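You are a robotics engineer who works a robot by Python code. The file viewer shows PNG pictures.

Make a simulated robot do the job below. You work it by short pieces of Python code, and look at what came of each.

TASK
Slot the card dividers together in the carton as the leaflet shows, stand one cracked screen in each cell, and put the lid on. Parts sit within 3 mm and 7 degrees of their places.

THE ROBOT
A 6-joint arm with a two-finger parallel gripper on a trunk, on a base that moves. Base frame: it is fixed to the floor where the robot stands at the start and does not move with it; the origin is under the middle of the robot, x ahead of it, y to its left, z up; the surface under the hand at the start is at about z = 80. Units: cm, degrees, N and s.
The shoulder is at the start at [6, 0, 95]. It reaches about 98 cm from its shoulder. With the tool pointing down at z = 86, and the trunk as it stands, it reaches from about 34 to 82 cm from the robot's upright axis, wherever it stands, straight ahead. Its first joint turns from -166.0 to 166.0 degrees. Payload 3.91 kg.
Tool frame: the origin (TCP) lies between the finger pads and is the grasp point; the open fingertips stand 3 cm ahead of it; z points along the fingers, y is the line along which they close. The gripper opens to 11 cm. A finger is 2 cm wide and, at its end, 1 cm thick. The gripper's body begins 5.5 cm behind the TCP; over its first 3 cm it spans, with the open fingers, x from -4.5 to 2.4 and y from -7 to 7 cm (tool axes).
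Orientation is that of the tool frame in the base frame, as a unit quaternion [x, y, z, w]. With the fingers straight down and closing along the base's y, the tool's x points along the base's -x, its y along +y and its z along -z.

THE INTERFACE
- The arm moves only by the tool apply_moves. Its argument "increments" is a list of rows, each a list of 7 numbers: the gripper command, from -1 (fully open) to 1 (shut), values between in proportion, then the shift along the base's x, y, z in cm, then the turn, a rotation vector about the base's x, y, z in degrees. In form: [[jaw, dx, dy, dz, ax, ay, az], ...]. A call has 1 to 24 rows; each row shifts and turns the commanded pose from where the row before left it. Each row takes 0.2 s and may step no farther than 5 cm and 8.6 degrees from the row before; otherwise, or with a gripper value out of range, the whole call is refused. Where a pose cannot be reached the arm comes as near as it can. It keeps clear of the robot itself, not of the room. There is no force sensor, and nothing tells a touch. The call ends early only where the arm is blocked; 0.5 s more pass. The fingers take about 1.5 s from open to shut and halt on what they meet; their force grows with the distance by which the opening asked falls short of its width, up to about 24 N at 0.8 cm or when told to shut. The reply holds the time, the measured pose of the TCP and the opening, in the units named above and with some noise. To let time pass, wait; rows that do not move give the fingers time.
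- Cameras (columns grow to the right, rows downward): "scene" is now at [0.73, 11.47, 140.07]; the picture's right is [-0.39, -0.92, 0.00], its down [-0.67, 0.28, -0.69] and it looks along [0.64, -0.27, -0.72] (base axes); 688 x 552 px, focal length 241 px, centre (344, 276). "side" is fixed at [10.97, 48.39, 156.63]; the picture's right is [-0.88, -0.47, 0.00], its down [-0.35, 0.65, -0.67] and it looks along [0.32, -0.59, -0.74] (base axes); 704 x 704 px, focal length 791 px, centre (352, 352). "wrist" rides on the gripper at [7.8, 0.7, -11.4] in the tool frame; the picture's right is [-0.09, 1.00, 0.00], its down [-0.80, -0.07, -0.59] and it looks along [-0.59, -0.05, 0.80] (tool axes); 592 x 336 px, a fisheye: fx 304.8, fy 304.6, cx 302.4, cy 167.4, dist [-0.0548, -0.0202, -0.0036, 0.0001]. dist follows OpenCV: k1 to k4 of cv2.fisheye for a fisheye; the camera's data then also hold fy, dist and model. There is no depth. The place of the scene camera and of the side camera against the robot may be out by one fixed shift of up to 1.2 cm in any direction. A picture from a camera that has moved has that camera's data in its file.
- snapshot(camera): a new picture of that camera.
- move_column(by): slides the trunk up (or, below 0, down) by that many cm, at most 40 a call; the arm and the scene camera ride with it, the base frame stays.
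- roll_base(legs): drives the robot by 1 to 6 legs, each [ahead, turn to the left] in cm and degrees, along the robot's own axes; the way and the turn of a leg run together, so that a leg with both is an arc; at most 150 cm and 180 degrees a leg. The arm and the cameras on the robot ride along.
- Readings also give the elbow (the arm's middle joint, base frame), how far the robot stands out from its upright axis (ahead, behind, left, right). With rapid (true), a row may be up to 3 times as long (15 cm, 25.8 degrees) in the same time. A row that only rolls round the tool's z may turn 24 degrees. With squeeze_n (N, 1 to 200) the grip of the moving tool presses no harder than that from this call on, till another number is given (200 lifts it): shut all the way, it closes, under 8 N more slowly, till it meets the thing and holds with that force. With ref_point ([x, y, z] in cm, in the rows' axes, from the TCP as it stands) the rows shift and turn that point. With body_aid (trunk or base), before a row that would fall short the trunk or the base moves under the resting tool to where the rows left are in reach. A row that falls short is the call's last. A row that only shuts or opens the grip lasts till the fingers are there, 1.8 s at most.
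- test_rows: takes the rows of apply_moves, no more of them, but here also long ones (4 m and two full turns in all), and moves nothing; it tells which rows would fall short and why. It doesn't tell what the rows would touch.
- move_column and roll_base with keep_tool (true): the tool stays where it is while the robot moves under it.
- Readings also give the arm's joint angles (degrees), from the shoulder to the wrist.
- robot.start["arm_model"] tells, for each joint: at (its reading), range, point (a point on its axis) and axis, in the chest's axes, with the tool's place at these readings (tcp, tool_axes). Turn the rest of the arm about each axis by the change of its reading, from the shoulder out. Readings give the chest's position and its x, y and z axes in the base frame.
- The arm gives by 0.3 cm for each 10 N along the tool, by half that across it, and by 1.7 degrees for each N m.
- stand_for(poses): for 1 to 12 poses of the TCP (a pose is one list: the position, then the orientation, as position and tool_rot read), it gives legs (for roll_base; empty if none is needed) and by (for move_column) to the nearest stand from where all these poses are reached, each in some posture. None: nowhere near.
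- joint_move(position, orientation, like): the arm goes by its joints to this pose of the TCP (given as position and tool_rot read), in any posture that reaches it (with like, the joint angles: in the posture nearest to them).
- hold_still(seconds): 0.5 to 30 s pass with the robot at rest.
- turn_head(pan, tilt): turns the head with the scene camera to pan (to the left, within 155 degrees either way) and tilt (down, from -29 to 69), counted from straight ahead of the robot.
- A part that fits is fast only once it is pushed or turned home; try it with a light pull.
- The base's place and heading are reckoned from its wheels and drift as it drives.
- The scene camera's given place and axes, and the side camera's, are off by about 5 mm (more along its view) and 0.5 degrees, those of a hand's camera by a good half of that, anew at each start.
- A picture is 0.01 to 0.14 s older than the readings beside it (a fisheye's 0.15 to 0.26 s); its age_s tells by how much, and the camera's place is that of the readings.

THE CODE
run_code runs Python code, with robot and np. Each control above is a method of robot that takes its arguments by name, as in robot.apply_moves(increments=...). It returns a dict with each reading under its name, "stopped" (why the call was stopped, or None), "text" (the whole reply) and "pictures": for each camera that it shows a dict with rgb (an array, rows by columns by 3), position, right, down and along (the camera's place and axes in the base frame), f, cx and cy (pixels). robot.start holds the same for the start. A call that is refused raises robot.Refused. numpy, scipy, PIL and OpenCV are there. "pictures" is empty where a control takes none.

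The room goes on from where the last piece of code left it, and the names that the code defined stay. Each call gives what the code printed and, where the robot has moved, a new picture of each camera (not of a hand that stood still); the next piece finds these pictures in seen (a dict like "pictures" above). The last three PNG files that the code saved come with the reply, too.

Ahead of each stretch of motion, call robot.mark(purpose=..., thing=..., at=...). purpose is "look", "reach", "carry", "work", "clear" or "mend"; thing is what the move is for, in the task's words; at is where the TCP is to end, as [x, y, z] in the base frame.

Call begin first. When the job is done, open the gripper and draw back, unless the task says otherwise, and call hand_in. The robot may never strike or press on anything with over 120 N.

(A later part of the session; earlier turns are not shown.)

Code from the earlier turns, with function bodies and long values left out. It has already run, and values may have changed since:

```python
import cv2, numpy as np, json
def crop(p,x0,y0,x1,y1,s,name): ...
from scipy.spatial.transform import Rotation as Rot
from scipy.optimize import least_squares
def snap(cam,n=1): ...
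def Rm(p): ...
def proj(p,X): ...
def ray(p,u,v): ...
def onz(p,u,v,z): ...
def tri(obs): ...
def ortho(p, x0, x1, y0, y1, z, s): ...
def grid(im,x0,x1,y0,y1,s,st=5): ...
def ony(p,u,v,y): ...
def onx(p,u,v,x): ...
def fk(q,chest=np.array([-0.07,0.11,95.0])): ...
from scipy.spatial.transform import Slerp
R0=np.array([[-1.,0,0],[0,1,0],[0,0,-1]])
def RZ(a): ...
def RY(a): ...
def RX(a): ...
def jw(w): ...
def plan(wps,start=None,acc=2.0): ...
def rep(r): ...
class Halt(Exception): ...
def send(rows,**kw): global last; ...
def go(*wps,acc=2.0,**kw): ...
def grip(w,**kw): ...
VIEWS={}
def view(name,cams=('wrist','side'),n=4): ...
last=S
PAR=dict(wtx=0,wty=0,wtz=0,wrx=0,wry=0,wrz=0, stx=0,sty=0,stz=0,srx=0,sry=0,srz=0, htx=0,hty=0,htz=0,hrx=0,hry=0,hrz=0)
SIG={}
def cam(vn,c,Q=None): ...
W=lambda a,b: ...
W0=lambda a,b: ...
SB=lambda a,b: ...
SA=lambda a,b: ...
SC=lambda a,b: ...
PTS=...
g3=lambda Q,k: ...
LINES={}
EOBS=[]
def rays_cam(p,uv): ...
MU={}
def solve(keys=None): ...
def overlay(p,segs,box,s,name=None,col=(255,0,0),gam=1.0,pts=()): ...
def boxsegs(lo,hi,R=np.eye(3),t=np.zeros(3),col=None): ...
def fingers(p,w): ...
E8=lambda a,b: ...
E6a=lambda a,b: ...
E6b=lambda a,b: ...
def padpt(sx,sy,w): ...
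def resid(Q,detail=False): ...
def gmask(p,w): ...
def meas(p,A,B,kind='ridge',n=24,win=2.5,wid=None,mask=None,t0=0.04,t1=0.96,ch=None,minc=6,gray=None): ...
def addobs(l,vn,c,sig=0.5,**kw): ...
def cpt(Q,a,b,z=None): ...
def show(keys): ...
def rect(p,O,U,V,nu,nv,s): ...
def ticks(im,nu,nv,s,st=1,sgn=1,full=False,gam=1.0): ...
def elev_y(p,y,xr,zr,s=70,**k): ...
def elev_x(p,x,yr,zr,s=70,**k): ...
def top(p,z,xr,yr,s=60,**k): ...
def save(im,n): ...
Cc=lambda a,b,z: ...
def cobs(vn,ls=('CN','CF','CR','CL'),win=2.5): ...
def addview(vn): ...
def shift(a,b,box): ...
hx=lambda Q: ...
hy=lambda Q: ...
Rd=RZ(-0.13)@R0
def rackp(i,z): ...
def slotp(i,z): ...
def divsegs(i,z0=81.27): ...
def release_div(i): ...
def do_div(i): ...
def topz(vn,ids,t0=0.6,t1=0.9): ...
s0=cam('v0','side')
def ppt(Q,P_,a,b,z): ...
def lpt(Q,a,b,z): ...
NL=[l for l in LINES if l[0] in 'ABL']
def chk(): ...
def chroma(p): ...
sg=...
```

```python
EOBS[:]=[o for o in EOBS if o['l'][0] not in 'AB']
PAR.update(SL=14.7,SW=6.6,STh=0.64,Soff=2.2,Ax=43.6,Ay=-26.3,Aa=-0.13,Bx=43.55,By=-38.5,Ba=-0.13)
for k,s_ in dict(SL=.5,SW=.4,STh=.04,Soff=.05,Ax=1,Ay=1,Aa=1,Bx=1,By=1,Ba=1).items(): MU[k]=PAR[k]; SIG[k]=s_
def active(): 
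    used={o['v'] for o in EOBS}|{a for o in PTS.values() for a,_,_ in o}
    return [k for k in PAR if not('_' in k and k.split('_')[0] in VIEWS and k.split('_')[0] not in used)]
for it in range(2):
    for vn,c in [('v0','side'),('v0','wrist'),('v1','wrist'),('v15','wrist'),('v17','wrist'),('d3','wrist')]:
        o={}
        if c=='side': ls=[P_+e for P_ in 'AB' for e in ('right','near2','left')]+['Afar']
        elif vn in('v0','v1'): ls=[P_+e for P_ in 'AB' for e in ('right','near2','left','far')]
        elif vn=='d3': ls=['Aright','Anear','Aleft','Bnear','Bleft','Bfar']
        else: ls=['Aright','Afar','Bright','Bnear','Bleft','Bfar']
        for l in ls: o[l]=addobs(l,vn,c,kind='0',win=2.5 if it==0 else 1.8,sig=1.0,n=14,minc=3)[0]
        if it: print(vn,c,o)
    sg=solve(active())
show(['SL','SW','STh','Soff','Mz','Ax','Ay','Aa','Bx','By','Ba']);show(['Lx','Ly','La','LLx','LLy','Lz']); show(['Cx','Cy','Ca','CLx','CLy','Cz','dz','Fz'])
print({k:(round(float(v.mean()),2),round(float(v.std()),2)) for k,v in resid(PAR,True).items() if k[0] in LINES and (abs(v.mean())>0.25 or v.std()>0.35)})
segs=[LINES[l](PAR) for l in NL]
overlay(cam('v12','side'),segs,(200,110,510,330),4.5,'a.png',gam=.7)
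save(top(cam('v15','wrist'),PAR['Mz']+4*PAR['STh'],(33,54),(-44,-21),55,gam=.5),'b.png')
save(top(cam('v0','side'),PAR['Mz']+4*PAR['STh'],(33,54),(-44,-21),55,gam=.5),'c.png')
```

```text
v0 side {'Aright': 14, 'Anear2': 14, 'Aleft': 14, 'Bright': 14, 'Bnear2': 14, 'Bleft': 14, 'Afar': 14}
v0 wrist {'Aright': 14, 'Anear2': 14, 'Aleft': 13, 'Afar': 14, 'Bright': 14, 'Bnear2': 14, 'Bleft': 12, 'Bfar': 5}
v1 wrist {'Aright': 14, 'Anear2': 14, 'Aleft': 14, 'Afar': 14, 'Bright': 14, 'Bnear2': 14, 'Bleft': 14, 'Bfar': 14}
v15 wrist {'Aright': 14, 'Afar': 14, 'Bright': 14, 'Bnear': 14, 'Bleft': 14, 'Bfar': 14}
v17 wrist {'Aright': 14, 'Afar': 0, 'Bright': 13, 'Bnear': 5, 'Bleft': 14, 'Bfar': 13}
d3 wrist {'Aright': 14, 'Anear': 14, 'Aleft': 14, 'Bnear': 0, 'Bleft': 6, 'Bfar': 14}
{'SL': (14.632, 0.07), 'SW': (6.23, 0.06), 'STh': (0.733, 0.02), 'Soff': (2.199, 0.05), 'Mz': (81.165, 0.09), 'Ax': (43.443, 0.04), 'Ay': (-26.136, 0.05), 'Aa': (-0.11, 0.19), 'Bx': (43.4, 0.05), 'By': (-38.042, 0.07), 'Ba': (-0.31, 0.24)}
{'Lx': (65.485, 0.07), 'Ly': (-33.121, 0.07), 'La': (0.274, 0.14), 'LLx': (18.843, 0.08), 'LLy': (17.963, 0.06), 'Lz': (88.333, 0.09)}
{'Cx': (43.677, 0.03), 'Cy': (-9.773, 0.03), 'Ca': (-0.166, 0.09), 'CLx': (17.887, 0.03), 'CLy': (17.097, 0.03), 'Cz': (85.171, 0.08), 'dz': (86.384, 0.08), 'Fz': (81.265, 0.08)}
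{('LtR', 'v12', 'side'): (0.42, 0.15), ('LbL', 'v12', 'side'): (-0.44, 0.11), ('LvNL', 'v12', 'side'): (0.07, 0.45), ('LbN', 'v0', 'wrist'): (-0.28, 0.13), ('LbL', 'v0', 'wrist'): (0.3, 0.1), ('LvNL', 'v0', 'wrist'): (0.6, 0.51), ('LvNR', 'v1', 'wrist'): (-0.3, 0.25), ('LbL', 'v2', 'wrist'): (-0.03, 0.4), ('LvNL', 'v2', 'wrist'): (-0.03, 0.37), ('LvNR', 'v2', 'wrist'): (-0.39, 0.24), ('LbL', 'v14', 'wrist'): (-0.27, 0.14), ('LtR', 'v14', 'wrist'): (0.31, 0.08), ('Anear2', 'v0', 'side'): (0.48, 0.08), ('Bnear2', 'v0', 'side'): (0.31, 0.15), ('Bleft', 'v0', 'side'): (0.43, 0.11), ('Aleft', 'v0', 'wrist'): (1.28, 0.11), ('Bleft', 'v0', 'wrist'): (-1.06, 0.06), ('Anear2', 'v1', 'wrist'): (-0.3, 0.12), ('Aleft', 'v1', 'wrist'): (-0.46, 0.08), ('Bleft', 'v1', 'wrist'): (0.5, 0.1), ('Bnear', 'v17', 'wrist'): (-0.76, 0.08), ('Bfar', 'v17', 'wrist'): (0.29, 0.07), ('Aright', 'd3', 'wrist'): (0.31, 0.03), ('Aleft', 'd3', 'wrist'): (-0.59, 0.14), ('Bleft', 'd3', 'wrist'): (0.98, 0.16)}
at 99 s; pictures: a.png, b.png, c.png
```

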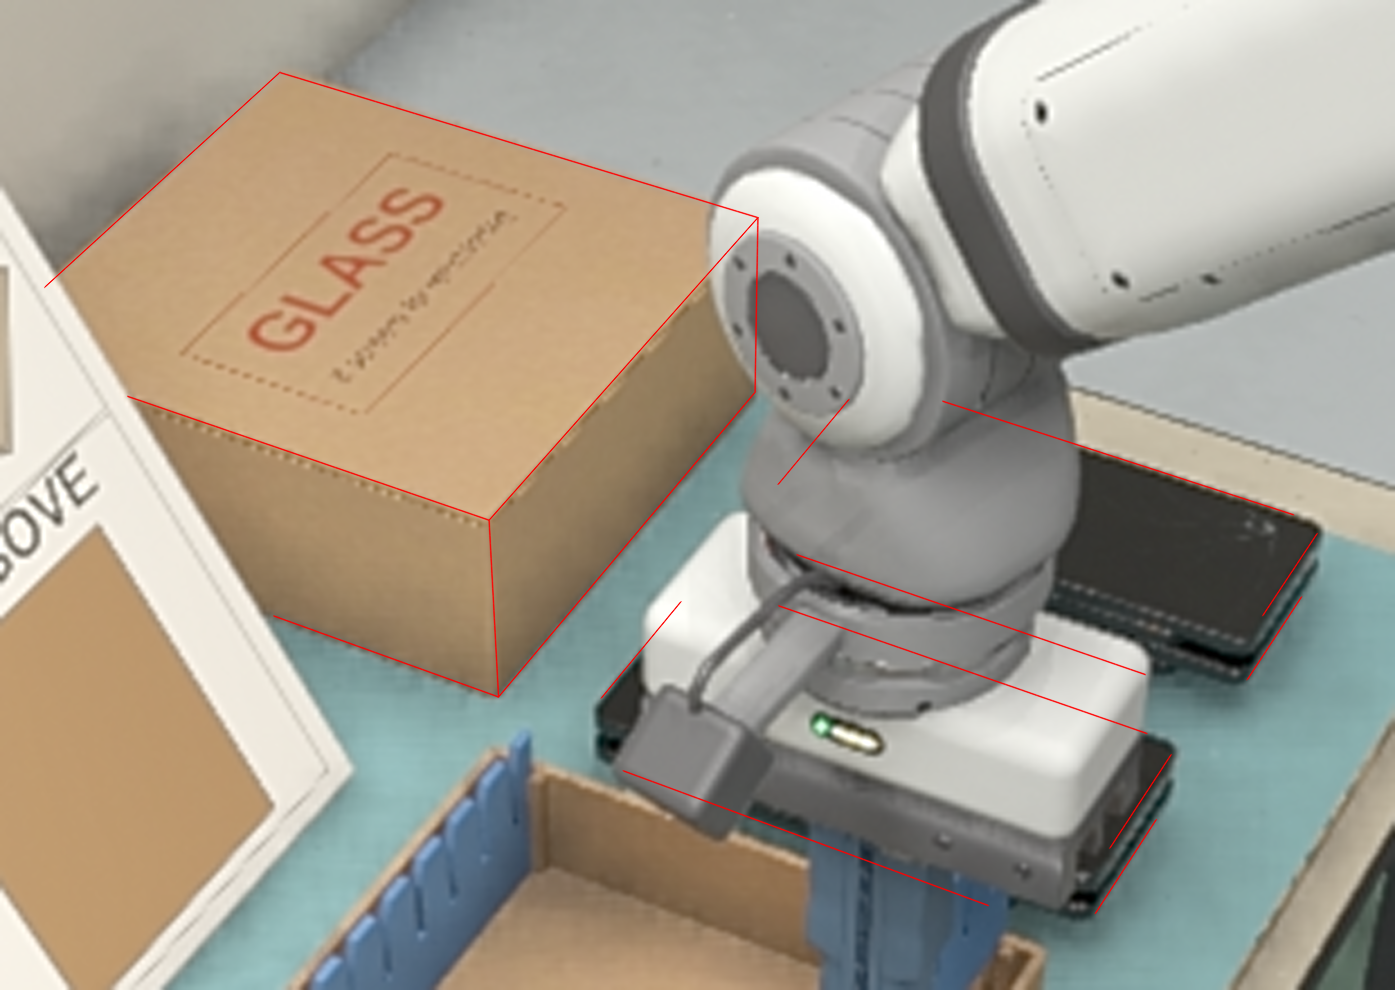

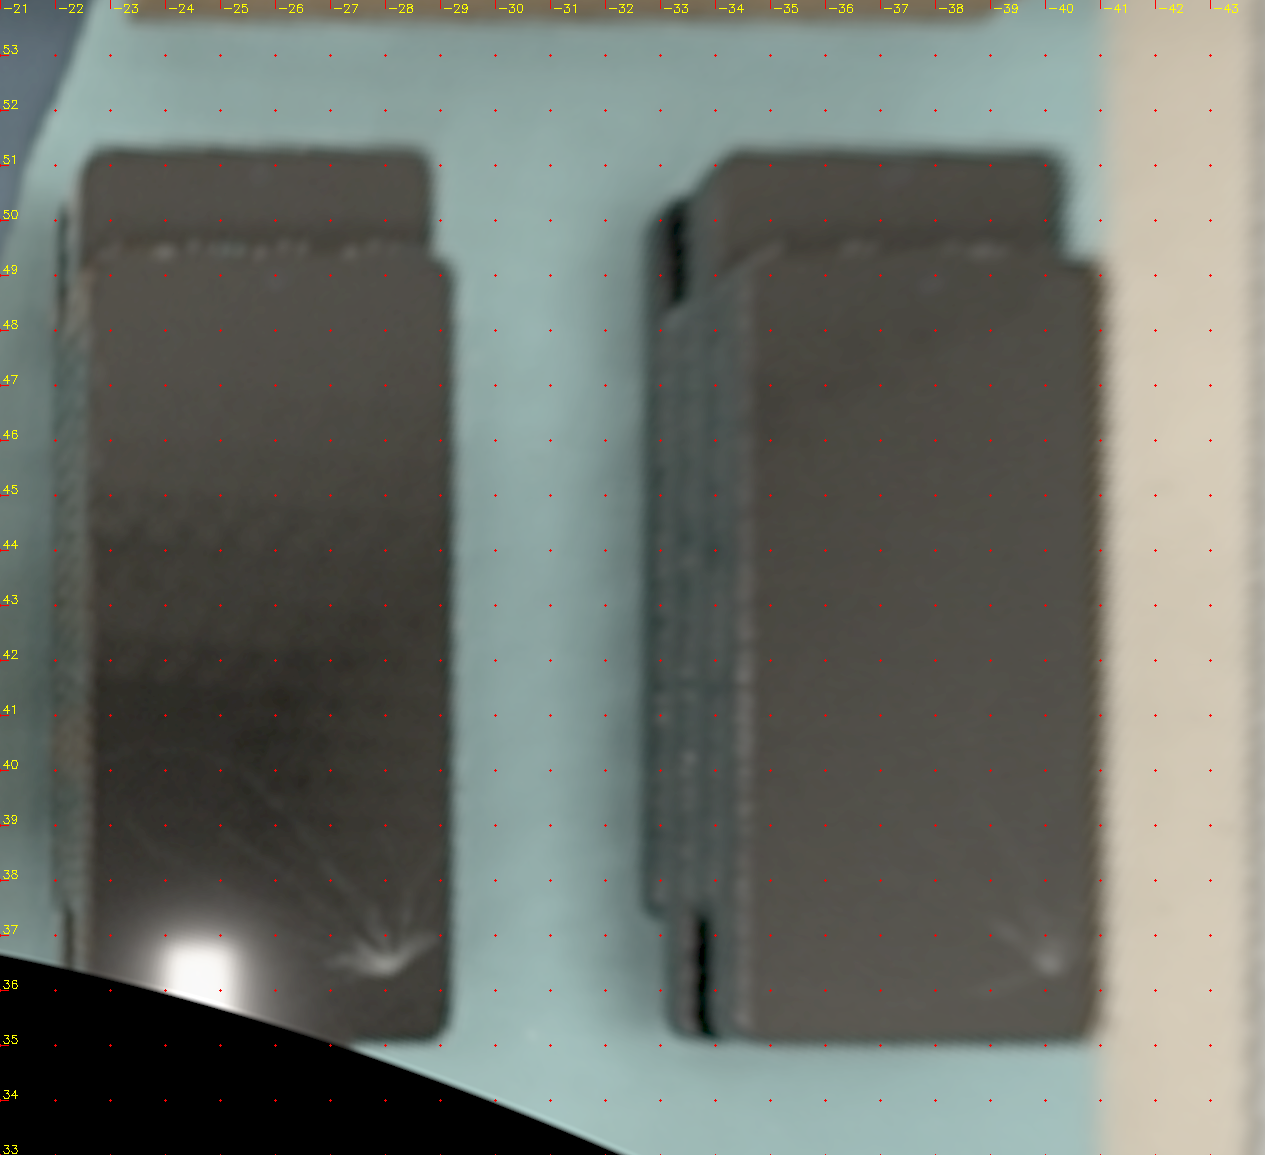

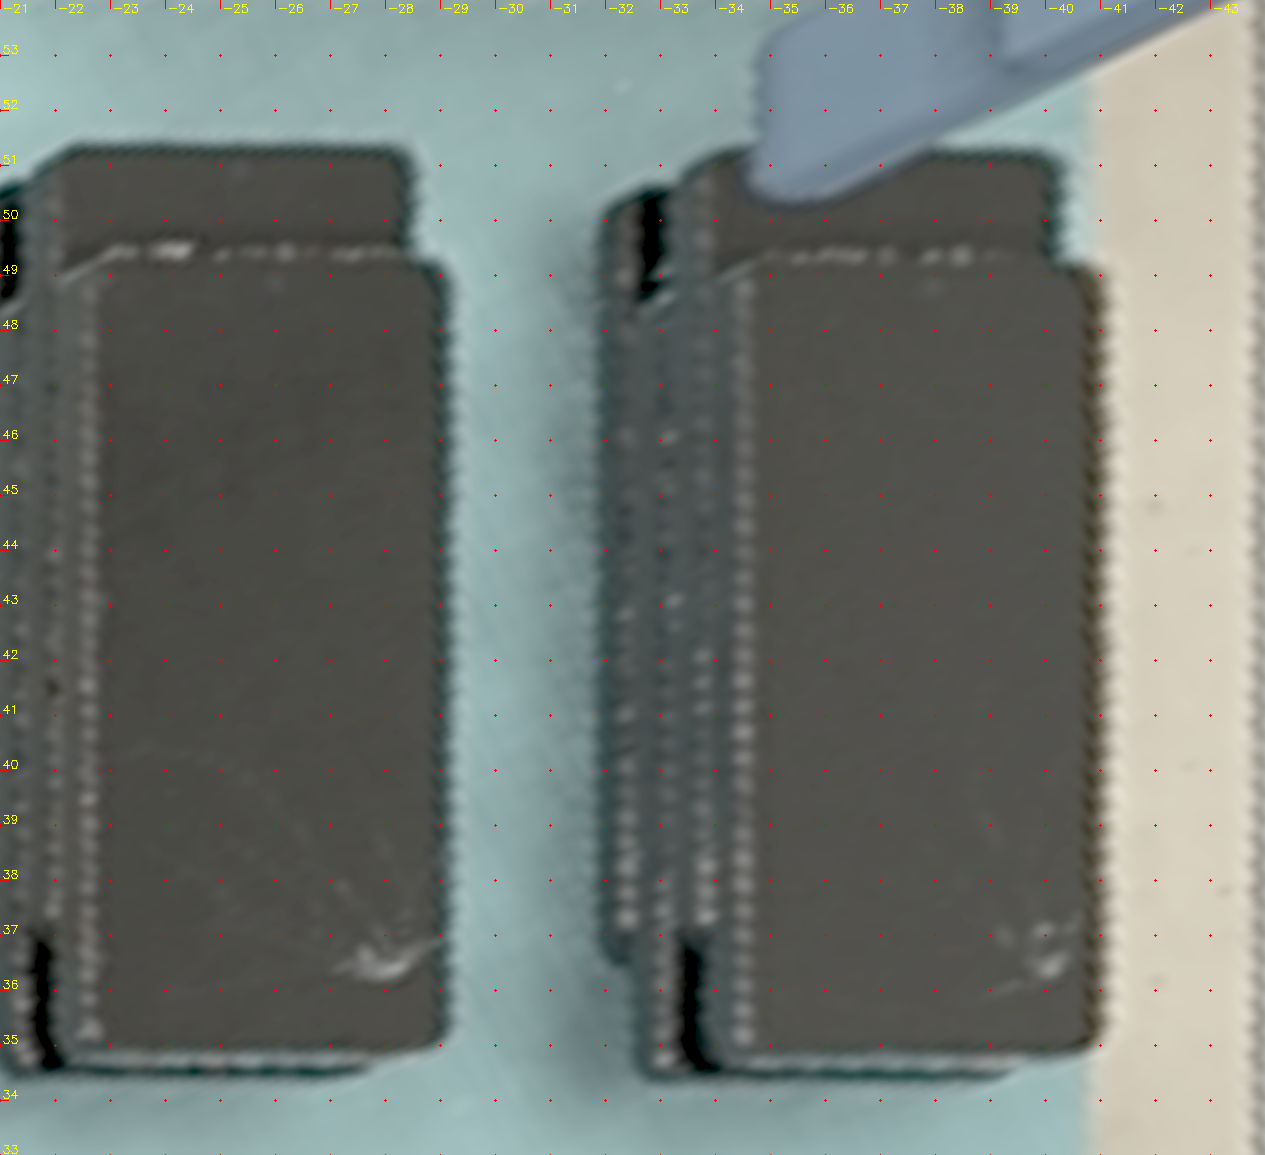

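```python
def blob(vn,c,X,rad=0.55,z=None):
    p=cam(vn,c); s=40
    im=rect(p,X,[0,-1,0],[1,0,0],(-.9,.9),(-.9,.9),s).astype(float).mean(2)
    from scipy.ndimage import gaussian_filter
    g=gaussian_filter(im,5); yy,xx=np.mgrid[:g.shape[0],:g.shape[1]]
    m=np.hypot(xx-35.5,yy-35.5)<rad*s; i=np.argmax(np.where(m,g,-1)); r,c_=np.unravel_index(i,g.shape)
    Y=np.array(X)+[(35.5-r)/s,-(c_-35.5)/s,0]
    return (p,*proj(p,Y)[0])
for X,vs in [([36.45,-28.1,83.85],[('v0','side'),('v0','wrist'),('v1','wrist'),('v15','wrist'),('v17','wrist'),('d2','wrist'),('d3','wrist'),('d4','wrist'),('d5','wrist'),('v14','side')]),([36.45,-40.3,83.85],[('v0','side'),('v0','wrist'),('v15','wrist'),('v14','side')])]:
    print(*tri([blob(a,b,X) for a,b in vs]))
    print(*tri([blob(a,b,X) for a,b in vs if b=='wrist']))
ims=[top(cam(a,b),83.7,(33.5,40),(-31,-21),45,gam=.5) for a,b in [('v0','side'),('v0','wrist'),('v1','wrist'),('v15','wrist'),('d3','wrist'),('d6','wrist')]]
save(np.vstack([np.hstack(ims[:3]),np.hstack(ims[3:])]),'a.png')
ims=[top(cam(a,b),81.05,(28,36),(-50,-36),45,gam=.8) for a,b in [('v0','side'),('v0','wrist'),('v1','wrist'),('v15','wrist')]]
save(np.vstack([np.hstack(ims[:2]),np.hstack(ims[2:])]),'b.png')
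```

```text
[ 36.46 -28.05  84.04] [array([-0.7,  0.5]), array([-0.4,  0.1]), array([0.2, 0. ]), array([-0.5, -0.1]), array([-0. ,  0.4]), array([-0.4, -0.5]), array([ 0.4, -1.2]), array([ 0.2, -0.1]), array([-1.7,  0.8]), array([-0.7,  0.5])]
[ 36.47 -28.03  84.02] [array([-0.2,  0.1]), array([0.4, 0. ]), array([-0.2, -0. ]), array([0.4, 0.5]), array([-0.1, -0.4]), array([ 0.7, -1.2]), array([ 0.5, -0. ]), array([-1.4,  0.8])]
[ 36.5  -40.23  83.98] [array([-0.3,  0.1]), array([-0.3, -0.2]), array([-0.1, -0.3]), array([-0.3,  0.1])]
[ 36.53 -40.1   84.08] [array([-0.,  0.]), array([ 0., -0.])]
at 99 s; pictures: a.png, b.png
```

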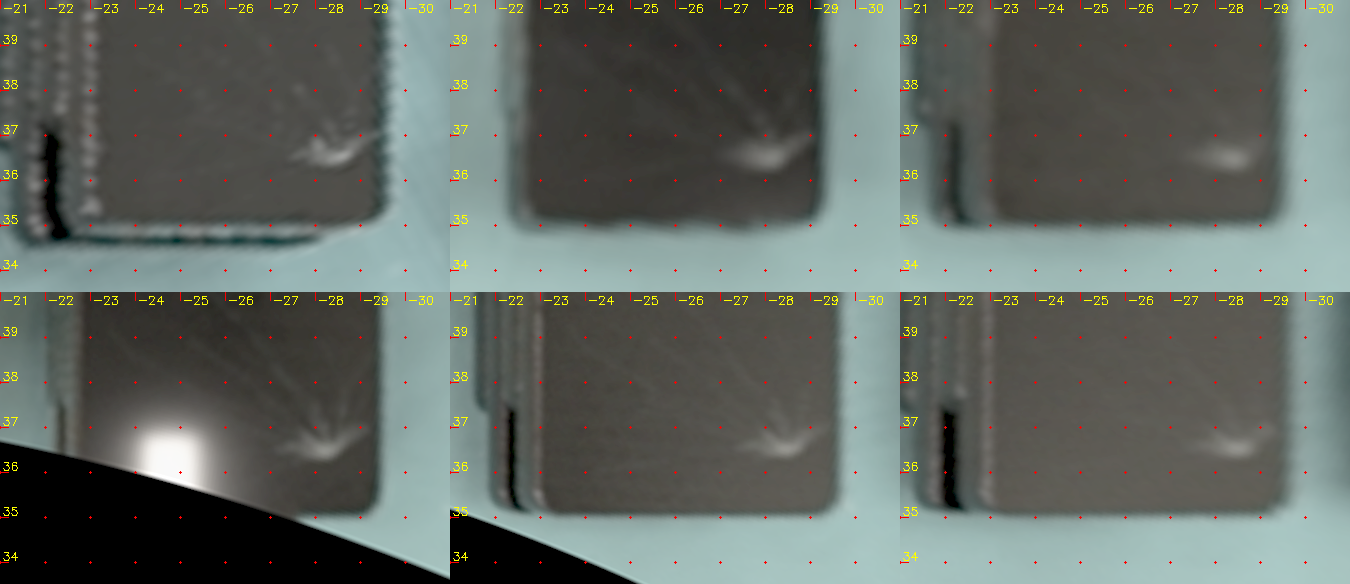

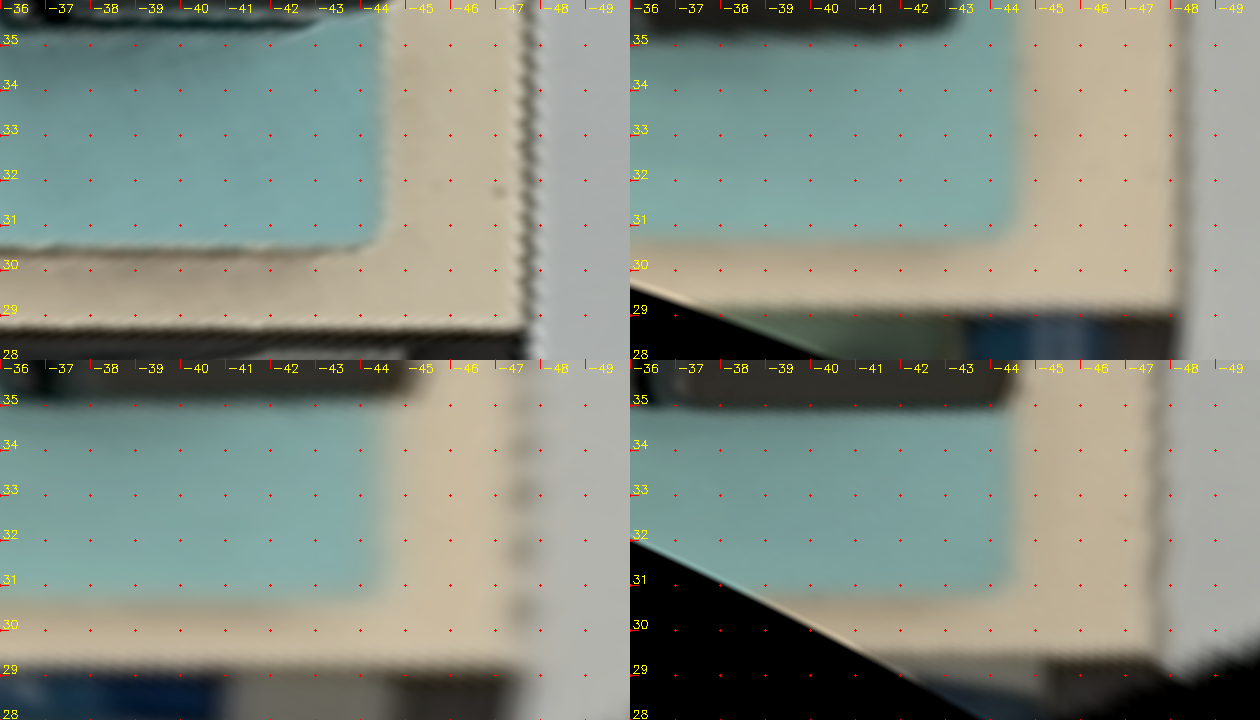

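```python
EOBS[:]=[o for o in EOBS if o['l'][0] not in 'AB']
sg=solve([k for k in active() if k not in ('SL','SW','STh','Soff','Ax','Ay','Aa','Bx','By','Ba')])
show(['Lx','Ly','La','LLx','LLy','Lz','Mz']); show(['Cx','Cy','Ca','CLx','CLy','Cz','dz','Fz'])
JI=[0,1,3,4,5,6]
def ik(p,R,q0):
    q=np.array(q0,float)
    def f(x):
        qq=q.copy(); qq[JI]=x; a,b,_=fk(qq); return np.r_[a-p,20*Rot.from_matrix(b@R.T).as_rotvec()]
    s=least_squares(f,q[JI],method='lm'); q[JI]=s.x; return q,np.abs(s.fun).max()
def ikpath(pk,rk,q0):
    qs=[];q=q0
    for k in range(len(pk)):
        if k:
            sl=Slerp([0,1],rk[k-1:k+1])
            for t_ in (.33,.66): q,_=ik(pk[k-1]+(pk[k]-pk[k-1])*t_,sl(t_).as_matrix(),q)
        q,e=ik(pk[k],rk[k].as_matrix(),q); qs.append(q)
    return np.array(qs)
q0=last['joint angles']
for sgn in (-90,90):
    Ra=RZ(sgn)@R0; Rb=RY(-84)@Ra
    wps=[dict(p=[42.3,-26,86.5],R=Rd),dict(p=[57.4,-32,91.5],R=Ra),dict(p=[52.1,-32,89.5],R=Rb),dict(p=[43.7,-16,98],R=Rd)]
    rows,e,pk,rk=plan(wps); qs=ikpath(pk,rk,q0)
    print(sgn,Rb[:,2],len(rows)); print(qs[::2][:,JI].round(0).astype(int).T); print('max step',np.abs(np.diff(qs,axis=0)).max(0))
```

```text
{'Lx': (65.649, 0.08), 'Ly': (-33.304, 0.08), 'La': (0.335, 0.14), 'LLx': (18.888, 0.08), 'LLy': (18.084, 0.07), 'Lz': (88.223, 0.09), 'Mz': (81.002, 0.1)}
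{'Cx': (43.696, 0.03), 'Cy': (-9.785, 0.03), 'Ca': (-0.125, 0.09), 'CLx': (17.89, 0.03), 'CLy': (17.117, 0.03), 'Cz': (85.156, 0.08), 'dz': (86.366, 0.08), 'Fz': (81.252, 0.09)}
-90 [ 0.99  0.   -0.1 ] 49
[[  4  11  24  34  36  35  34  33  33  32  32  33  37  41  46  49  51  52  52  51  48  44  38  31  24]
 [  9  10  14  18  20  21  24  27  30  33  35  32  27  24  25  29  35  34  28  22  17  13   9   7   5]
 [129 128 125 119 117 113 107 100  94  87  82  87 100 111 120 125 127 127 126 125 123 121 119 117 116]
 [  0   0   0   0   0   0   0   0   0   0   0   4  22  61 102 120 125 122 108  91  72  52  32  15   2]
 [ 42  41  41  43  43  46  49  53  56  60  63  55  38  28  37  56  72  71  62  55  50  48  49  53  58]
 [ -4 -11 -24 -34 -34 -20  -3  14  31  48  58  55  37  -3 -45 -67 -75 -75 -74 -69 -60 -49 -38 -29 -24]]
max step [ 6.79  3.2   0.    6.34 23.46 10.28 24.26]
90 [ 0.99  0.   -0.1 ] 49
[[   4   11   24   34   36   35   34   33   33   32   32   33   37   41   46   49   51   50   46   40   34   29   25   23   23]
 [   9   10   14   18   20   21   24   27   30   33   35   32   27   24   25   29   35   33   24   15    8    4    2    3    5]
 [ 129  128  125  119  117  113  107  100   94   87   82   87  100  111  120  125  127  129  135  138  137  133  127  121  117]
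 [   0    0    0    0    0    0    0    0    0    0    0    4   22   61  102  120  125  128  137  146  150   -4   -9   -5   -1]
 [  42   41   41   43   43   46   49   53   56   60   63   55   38   28   37   56   72   70   56   37   16    6   26   44   57]
 [  -4  -11  -24  -34  -37  -49  -65  -81  -97 -113 -122 -125 -142 -182 -225 -247 -255 -253 -245 -236 -224  -55  -38  -30  -24]]
max step [  6.8    4.9    0.     6.34 145.4   10.9  152.22]
at 99 s; pictures: none, as the robot has not moved
```

```python
release_div(9)
PA=np.array([42.27,-25.97]); 
robot.mark(purpose='reach',thing='cracked screen 1',at=[PA[0],PA[1],86.5])
go(dict(p=slotp(9,92.0),v=2.5,r=1.4),dict(p=[PA[0],PA[1],92.0],w=7.8,r=2.0),dict(p=[PA[0],PA[1],87.8],v=1.6))
v=view('s1a'); addview('s1a')
p=cam('s1a','wrist')
save(np.hstack([top(p,84.0,(34,53),(-42,-20),45,gam=.55)]),'a.png')
overlay(cam('s1a','side'),fingers(p,7.8)[:24],(330,215,480,330),8,'b.png',gam=.6)
```

```text
t 99.9 pos [43.58, -2.56, 88.33] err [-0.12 -0.   -0.02] rot err [0.   0.23 0.02] w 0.78 q [3.9, 9.4, 0.0, 128.7, 0.0, 42.2, -3.7] chz 95.0  
t 102.5 pos [42.24, -25.91, 87.93] err [-0.03  0.06  0.13] rot err [0.   0.23 0.02] w 7.78 q [35.6, 17.8, 0.0, 117.4, -0.1, 44.9, -35.4] chz 95.01
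at 102 s; pictures: scene, wrist, side, a.png, b.png
```

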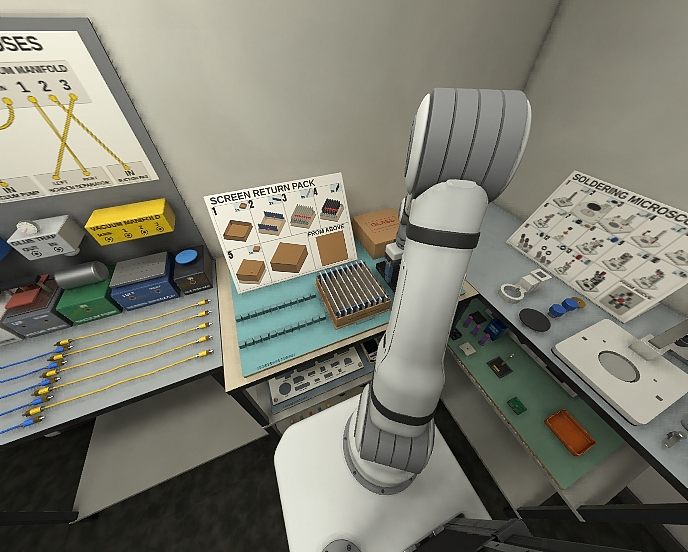

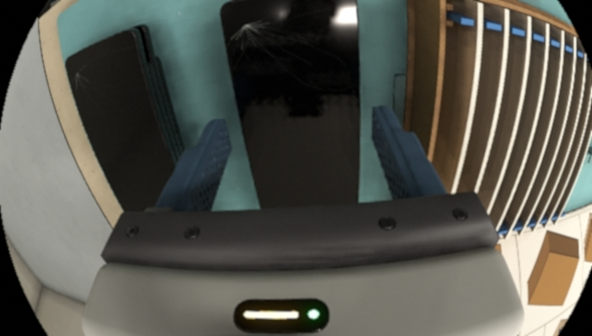

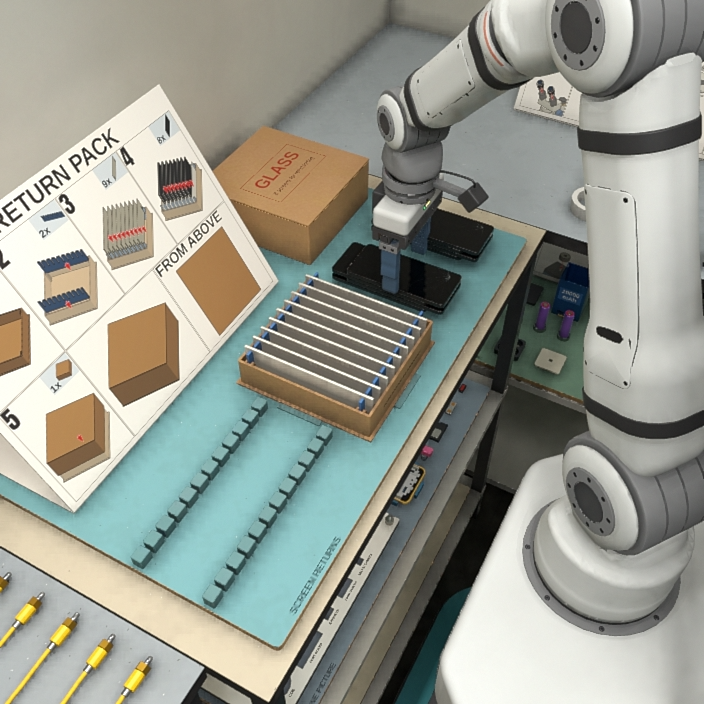

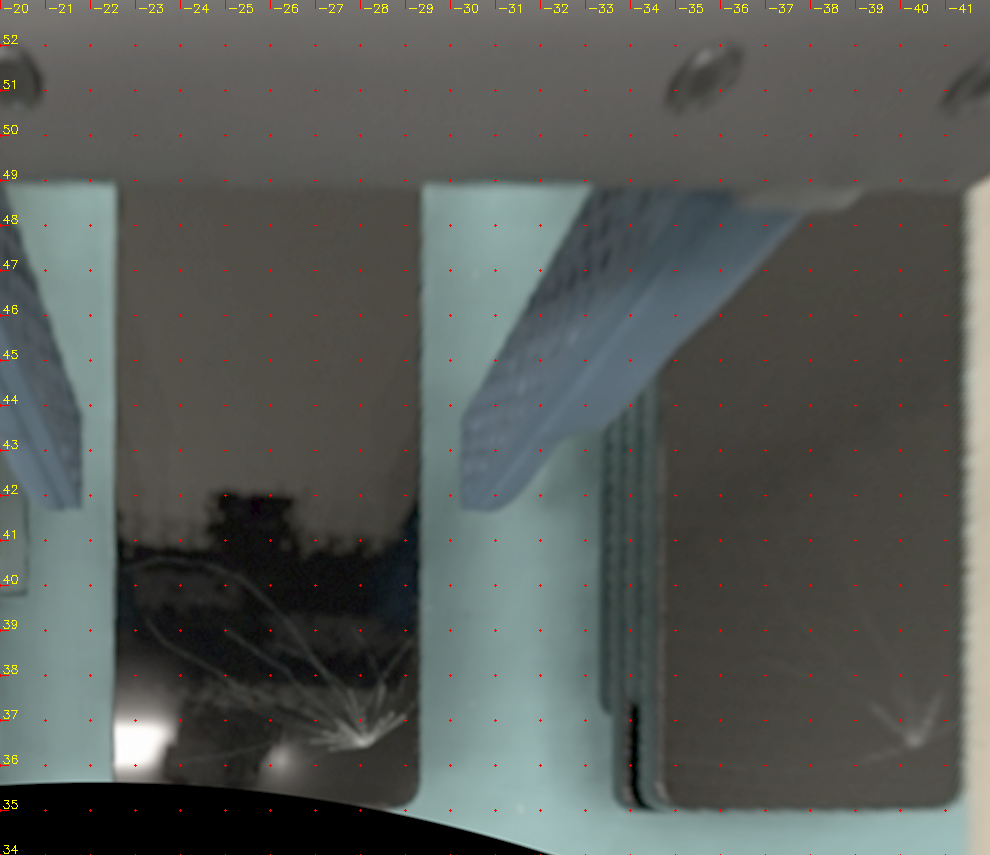

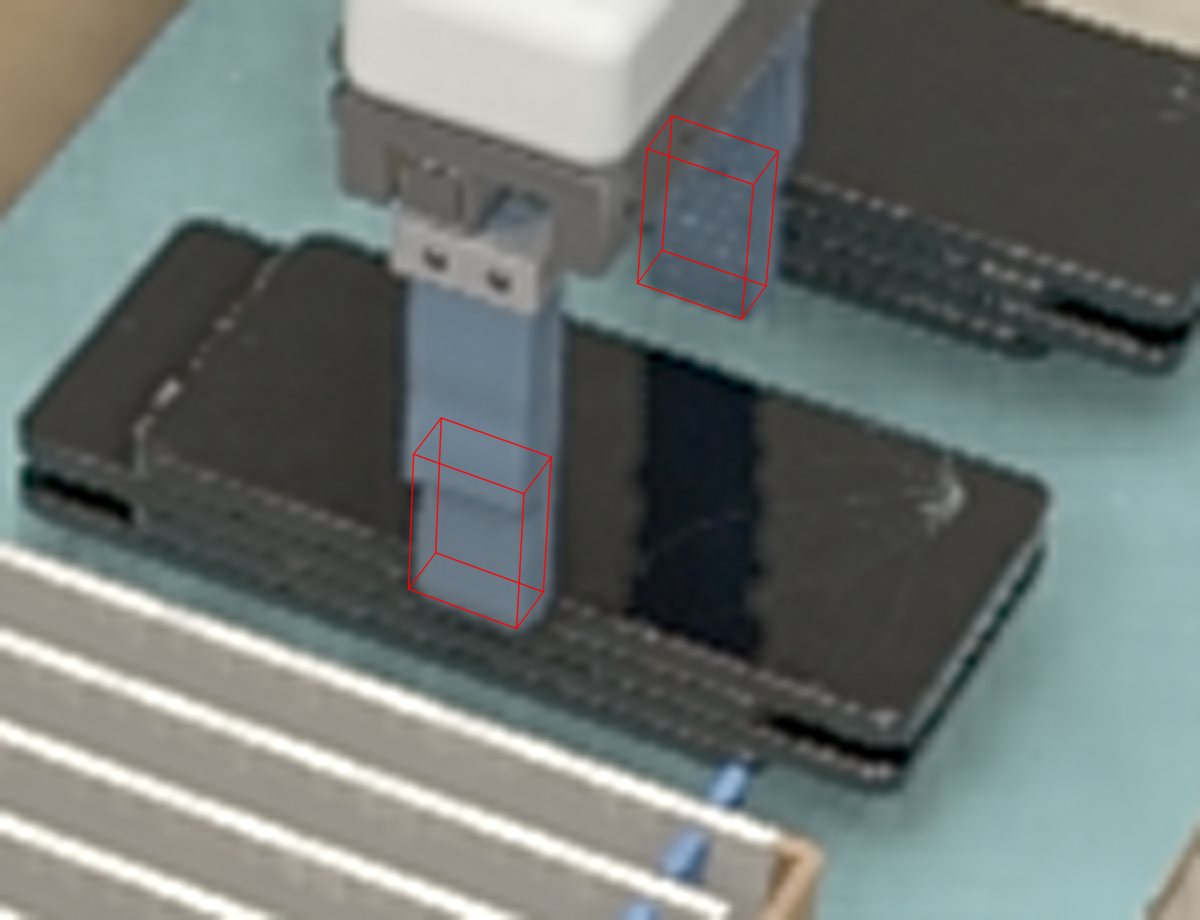

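```python
go(dict(p=[42.27,-25.95,86.52],v=0.9))
grip(0,squeeze_n=16)
v=view('s1b'); addview('s1b')
robot.mark(purpose='carry',thing='cracked screen 1: to the lid edge for a regrip',at=[57.6,-32,91.4])
go(dict(p=[42.27,-25.95,88.3],v=0.9))
v=view('s1c'); addview('s1c')
save(np.vstack([overlay(cam(k,'side'),[],(330,235,480,320),8,gam=.55) for k in ('s1b','s1c')]),'b.png')
```

```text
t 103.4 pos [42.39, -25.94, 86.49] err [ 0.12  0.01 -0.03] rot err [0.   0.23 0.02] w 7.78 q [35.5, 19.1, 0.0, 118.1, -0.2, 43.0, -35.3] chz 95.0  
t 104.4 pos [42.41, -25.95, 86.46] err [ 0.14  0.   -0.06] rot err [0.   0.23 0.02] w 6.76 q [35.5, 19.1, 0.0, 118.1, -0.1, 43.0, -35.3] chz 95.01  
t 105.4 pos [42.17, -25.93, 88.33] err [-0.1   0.02  0.03] rot err [0.   0.34 0.02] w 6.75 q [35.6, 17.4, 0.0, 117.1, -0.2, 45.8, -35.4] chz 95.0
at 105 s; pictures: scene, wrist, side, b.png
```

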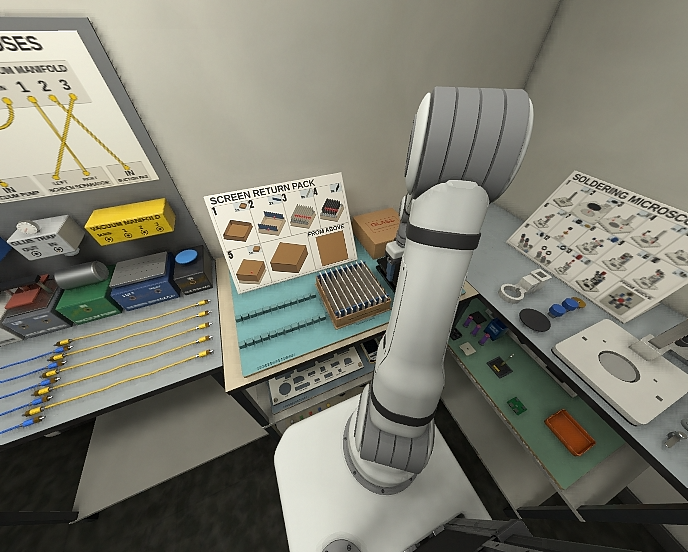

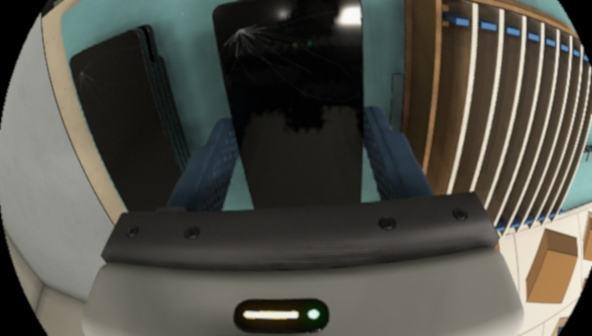

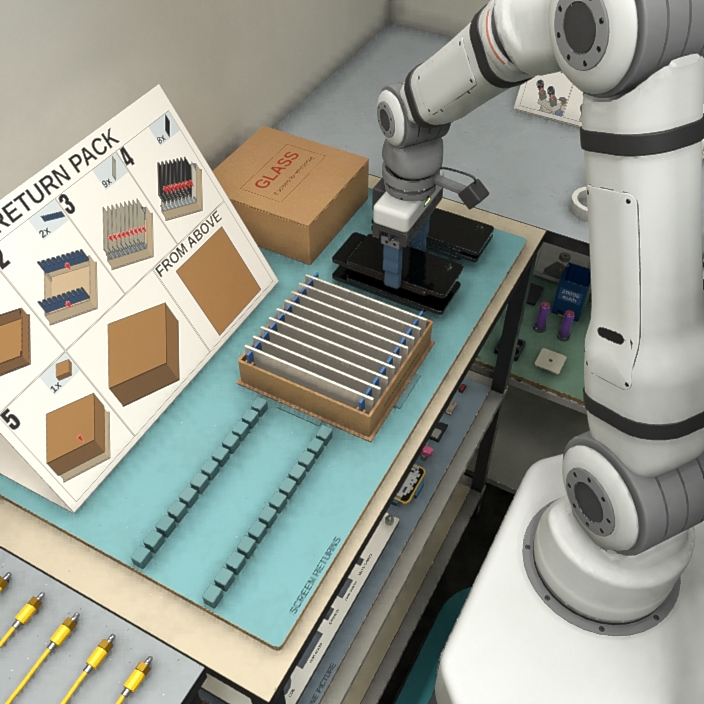

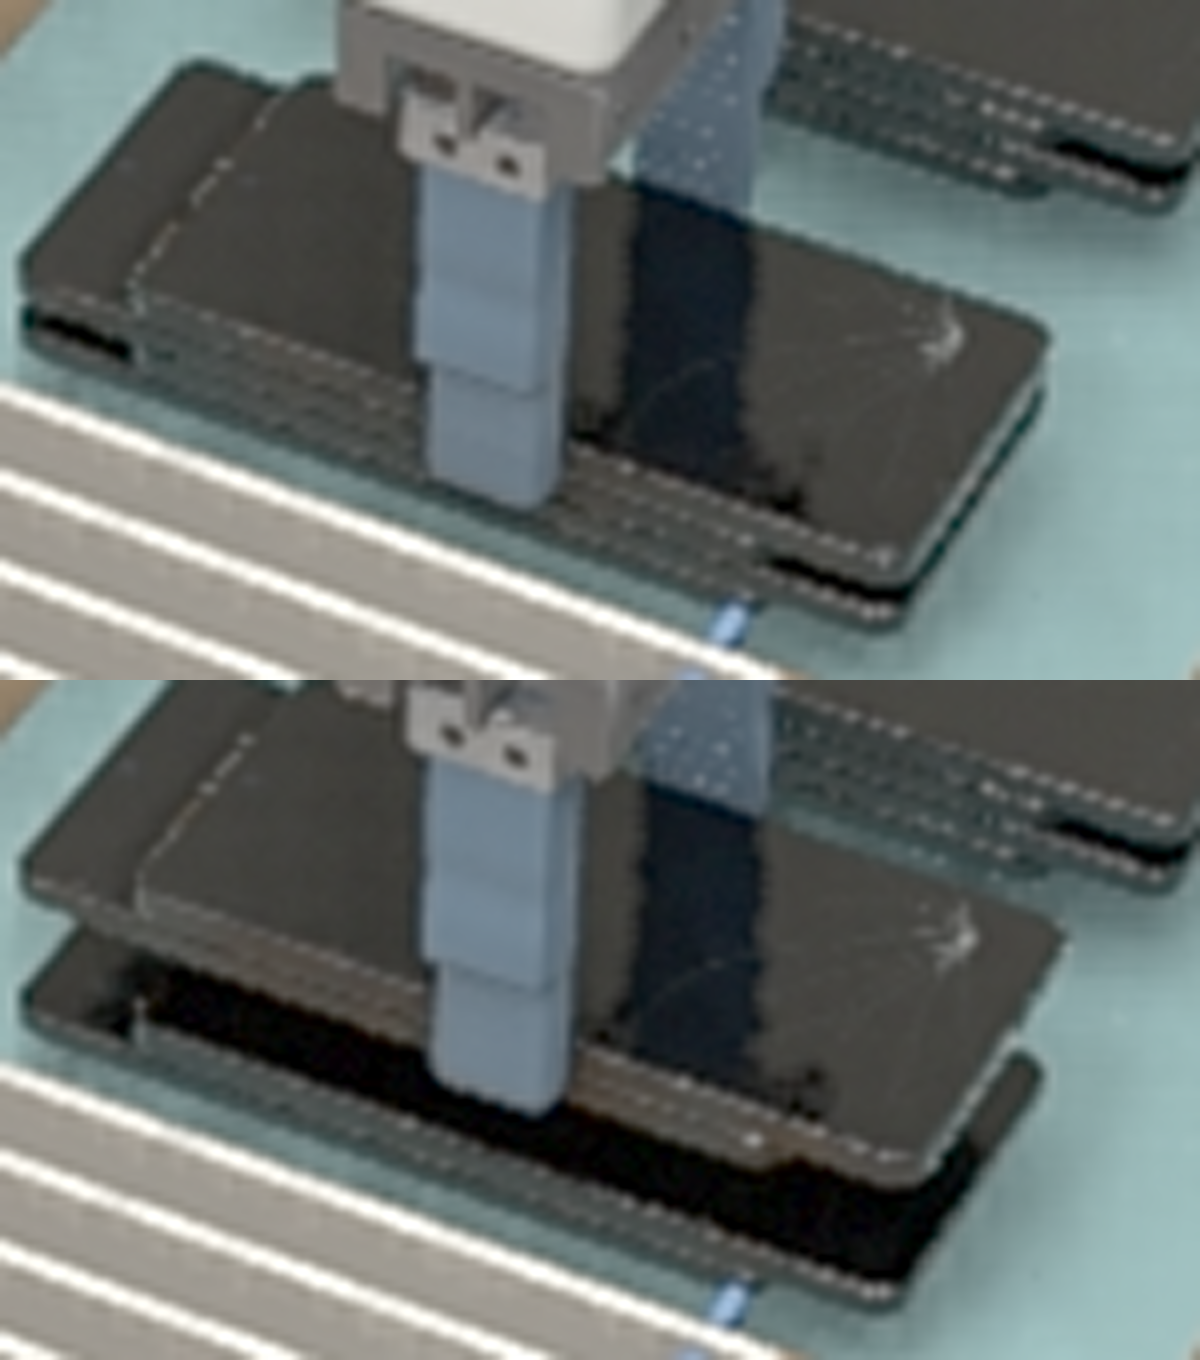

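```python
p=cam('s1c','wrist')
def tl(p,X): return p['pt']+p['Rt']@np.array(X,float)
segs=[]
for s_ in (1,-1):
    for z,c in [(2.52,(255,255,0)),(3.0,(255,0,0))]: segs.append((tl(p,[4,s_*3.42,z]),tl(p,[-3,s_*3.42,z]),c))
a=overlay(p,segs,(205,95,260,175),12,gam=.5); b=overlay(p,segs,(345,85,400,165),12,gam=.5); save(np.hstack([a,b]),'a.png')
a=overlay(p,[],(205,95,260,175),12,gam=.5); b=overlay(p,[],(345,85,400,165),12,gam=.5); save(np.hstack([a,b]),'b.png')
s=cam('s1c','side')
save(np.vstack([elev_y(s,-25.95+3.42,(34,53),(81,88),70,gam=.5,st=.5)]),'c.png')
for k in ['s1a','s1b','s1c']: print(k,blob(k,'wrist',[36.48,-28.1,84.0+(1.78 if k=='s1c' else 0)])[1:])
print(tri([blob(k,'wrist',[36.48,-28.1,84.0]) for k in ['s1a','s1b','v15','v17','d2','d3','d4']]))
```

```text
s1a (np.float64(247.03381209779997), np.float64(26.062601915605853))
s1b (np.float64(241.85139019866548), np.float64(31.020192018124362))
s1c (np.float64(241.85139019866548), np.float64(31.020192018124362))
(array([ 36.48, -28.  ,  84.2 ]), [array([-0.1, -0.6]), array([-0.2, -1.1]), array([-0.2,  0.3]), array([1.8, 0.3]), array([-0.8,  0.3]), array([-0.1, -0.3]), array([-0.3,  0.5])])
at 105 s; pictures: a.png, b.png, c.png
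```

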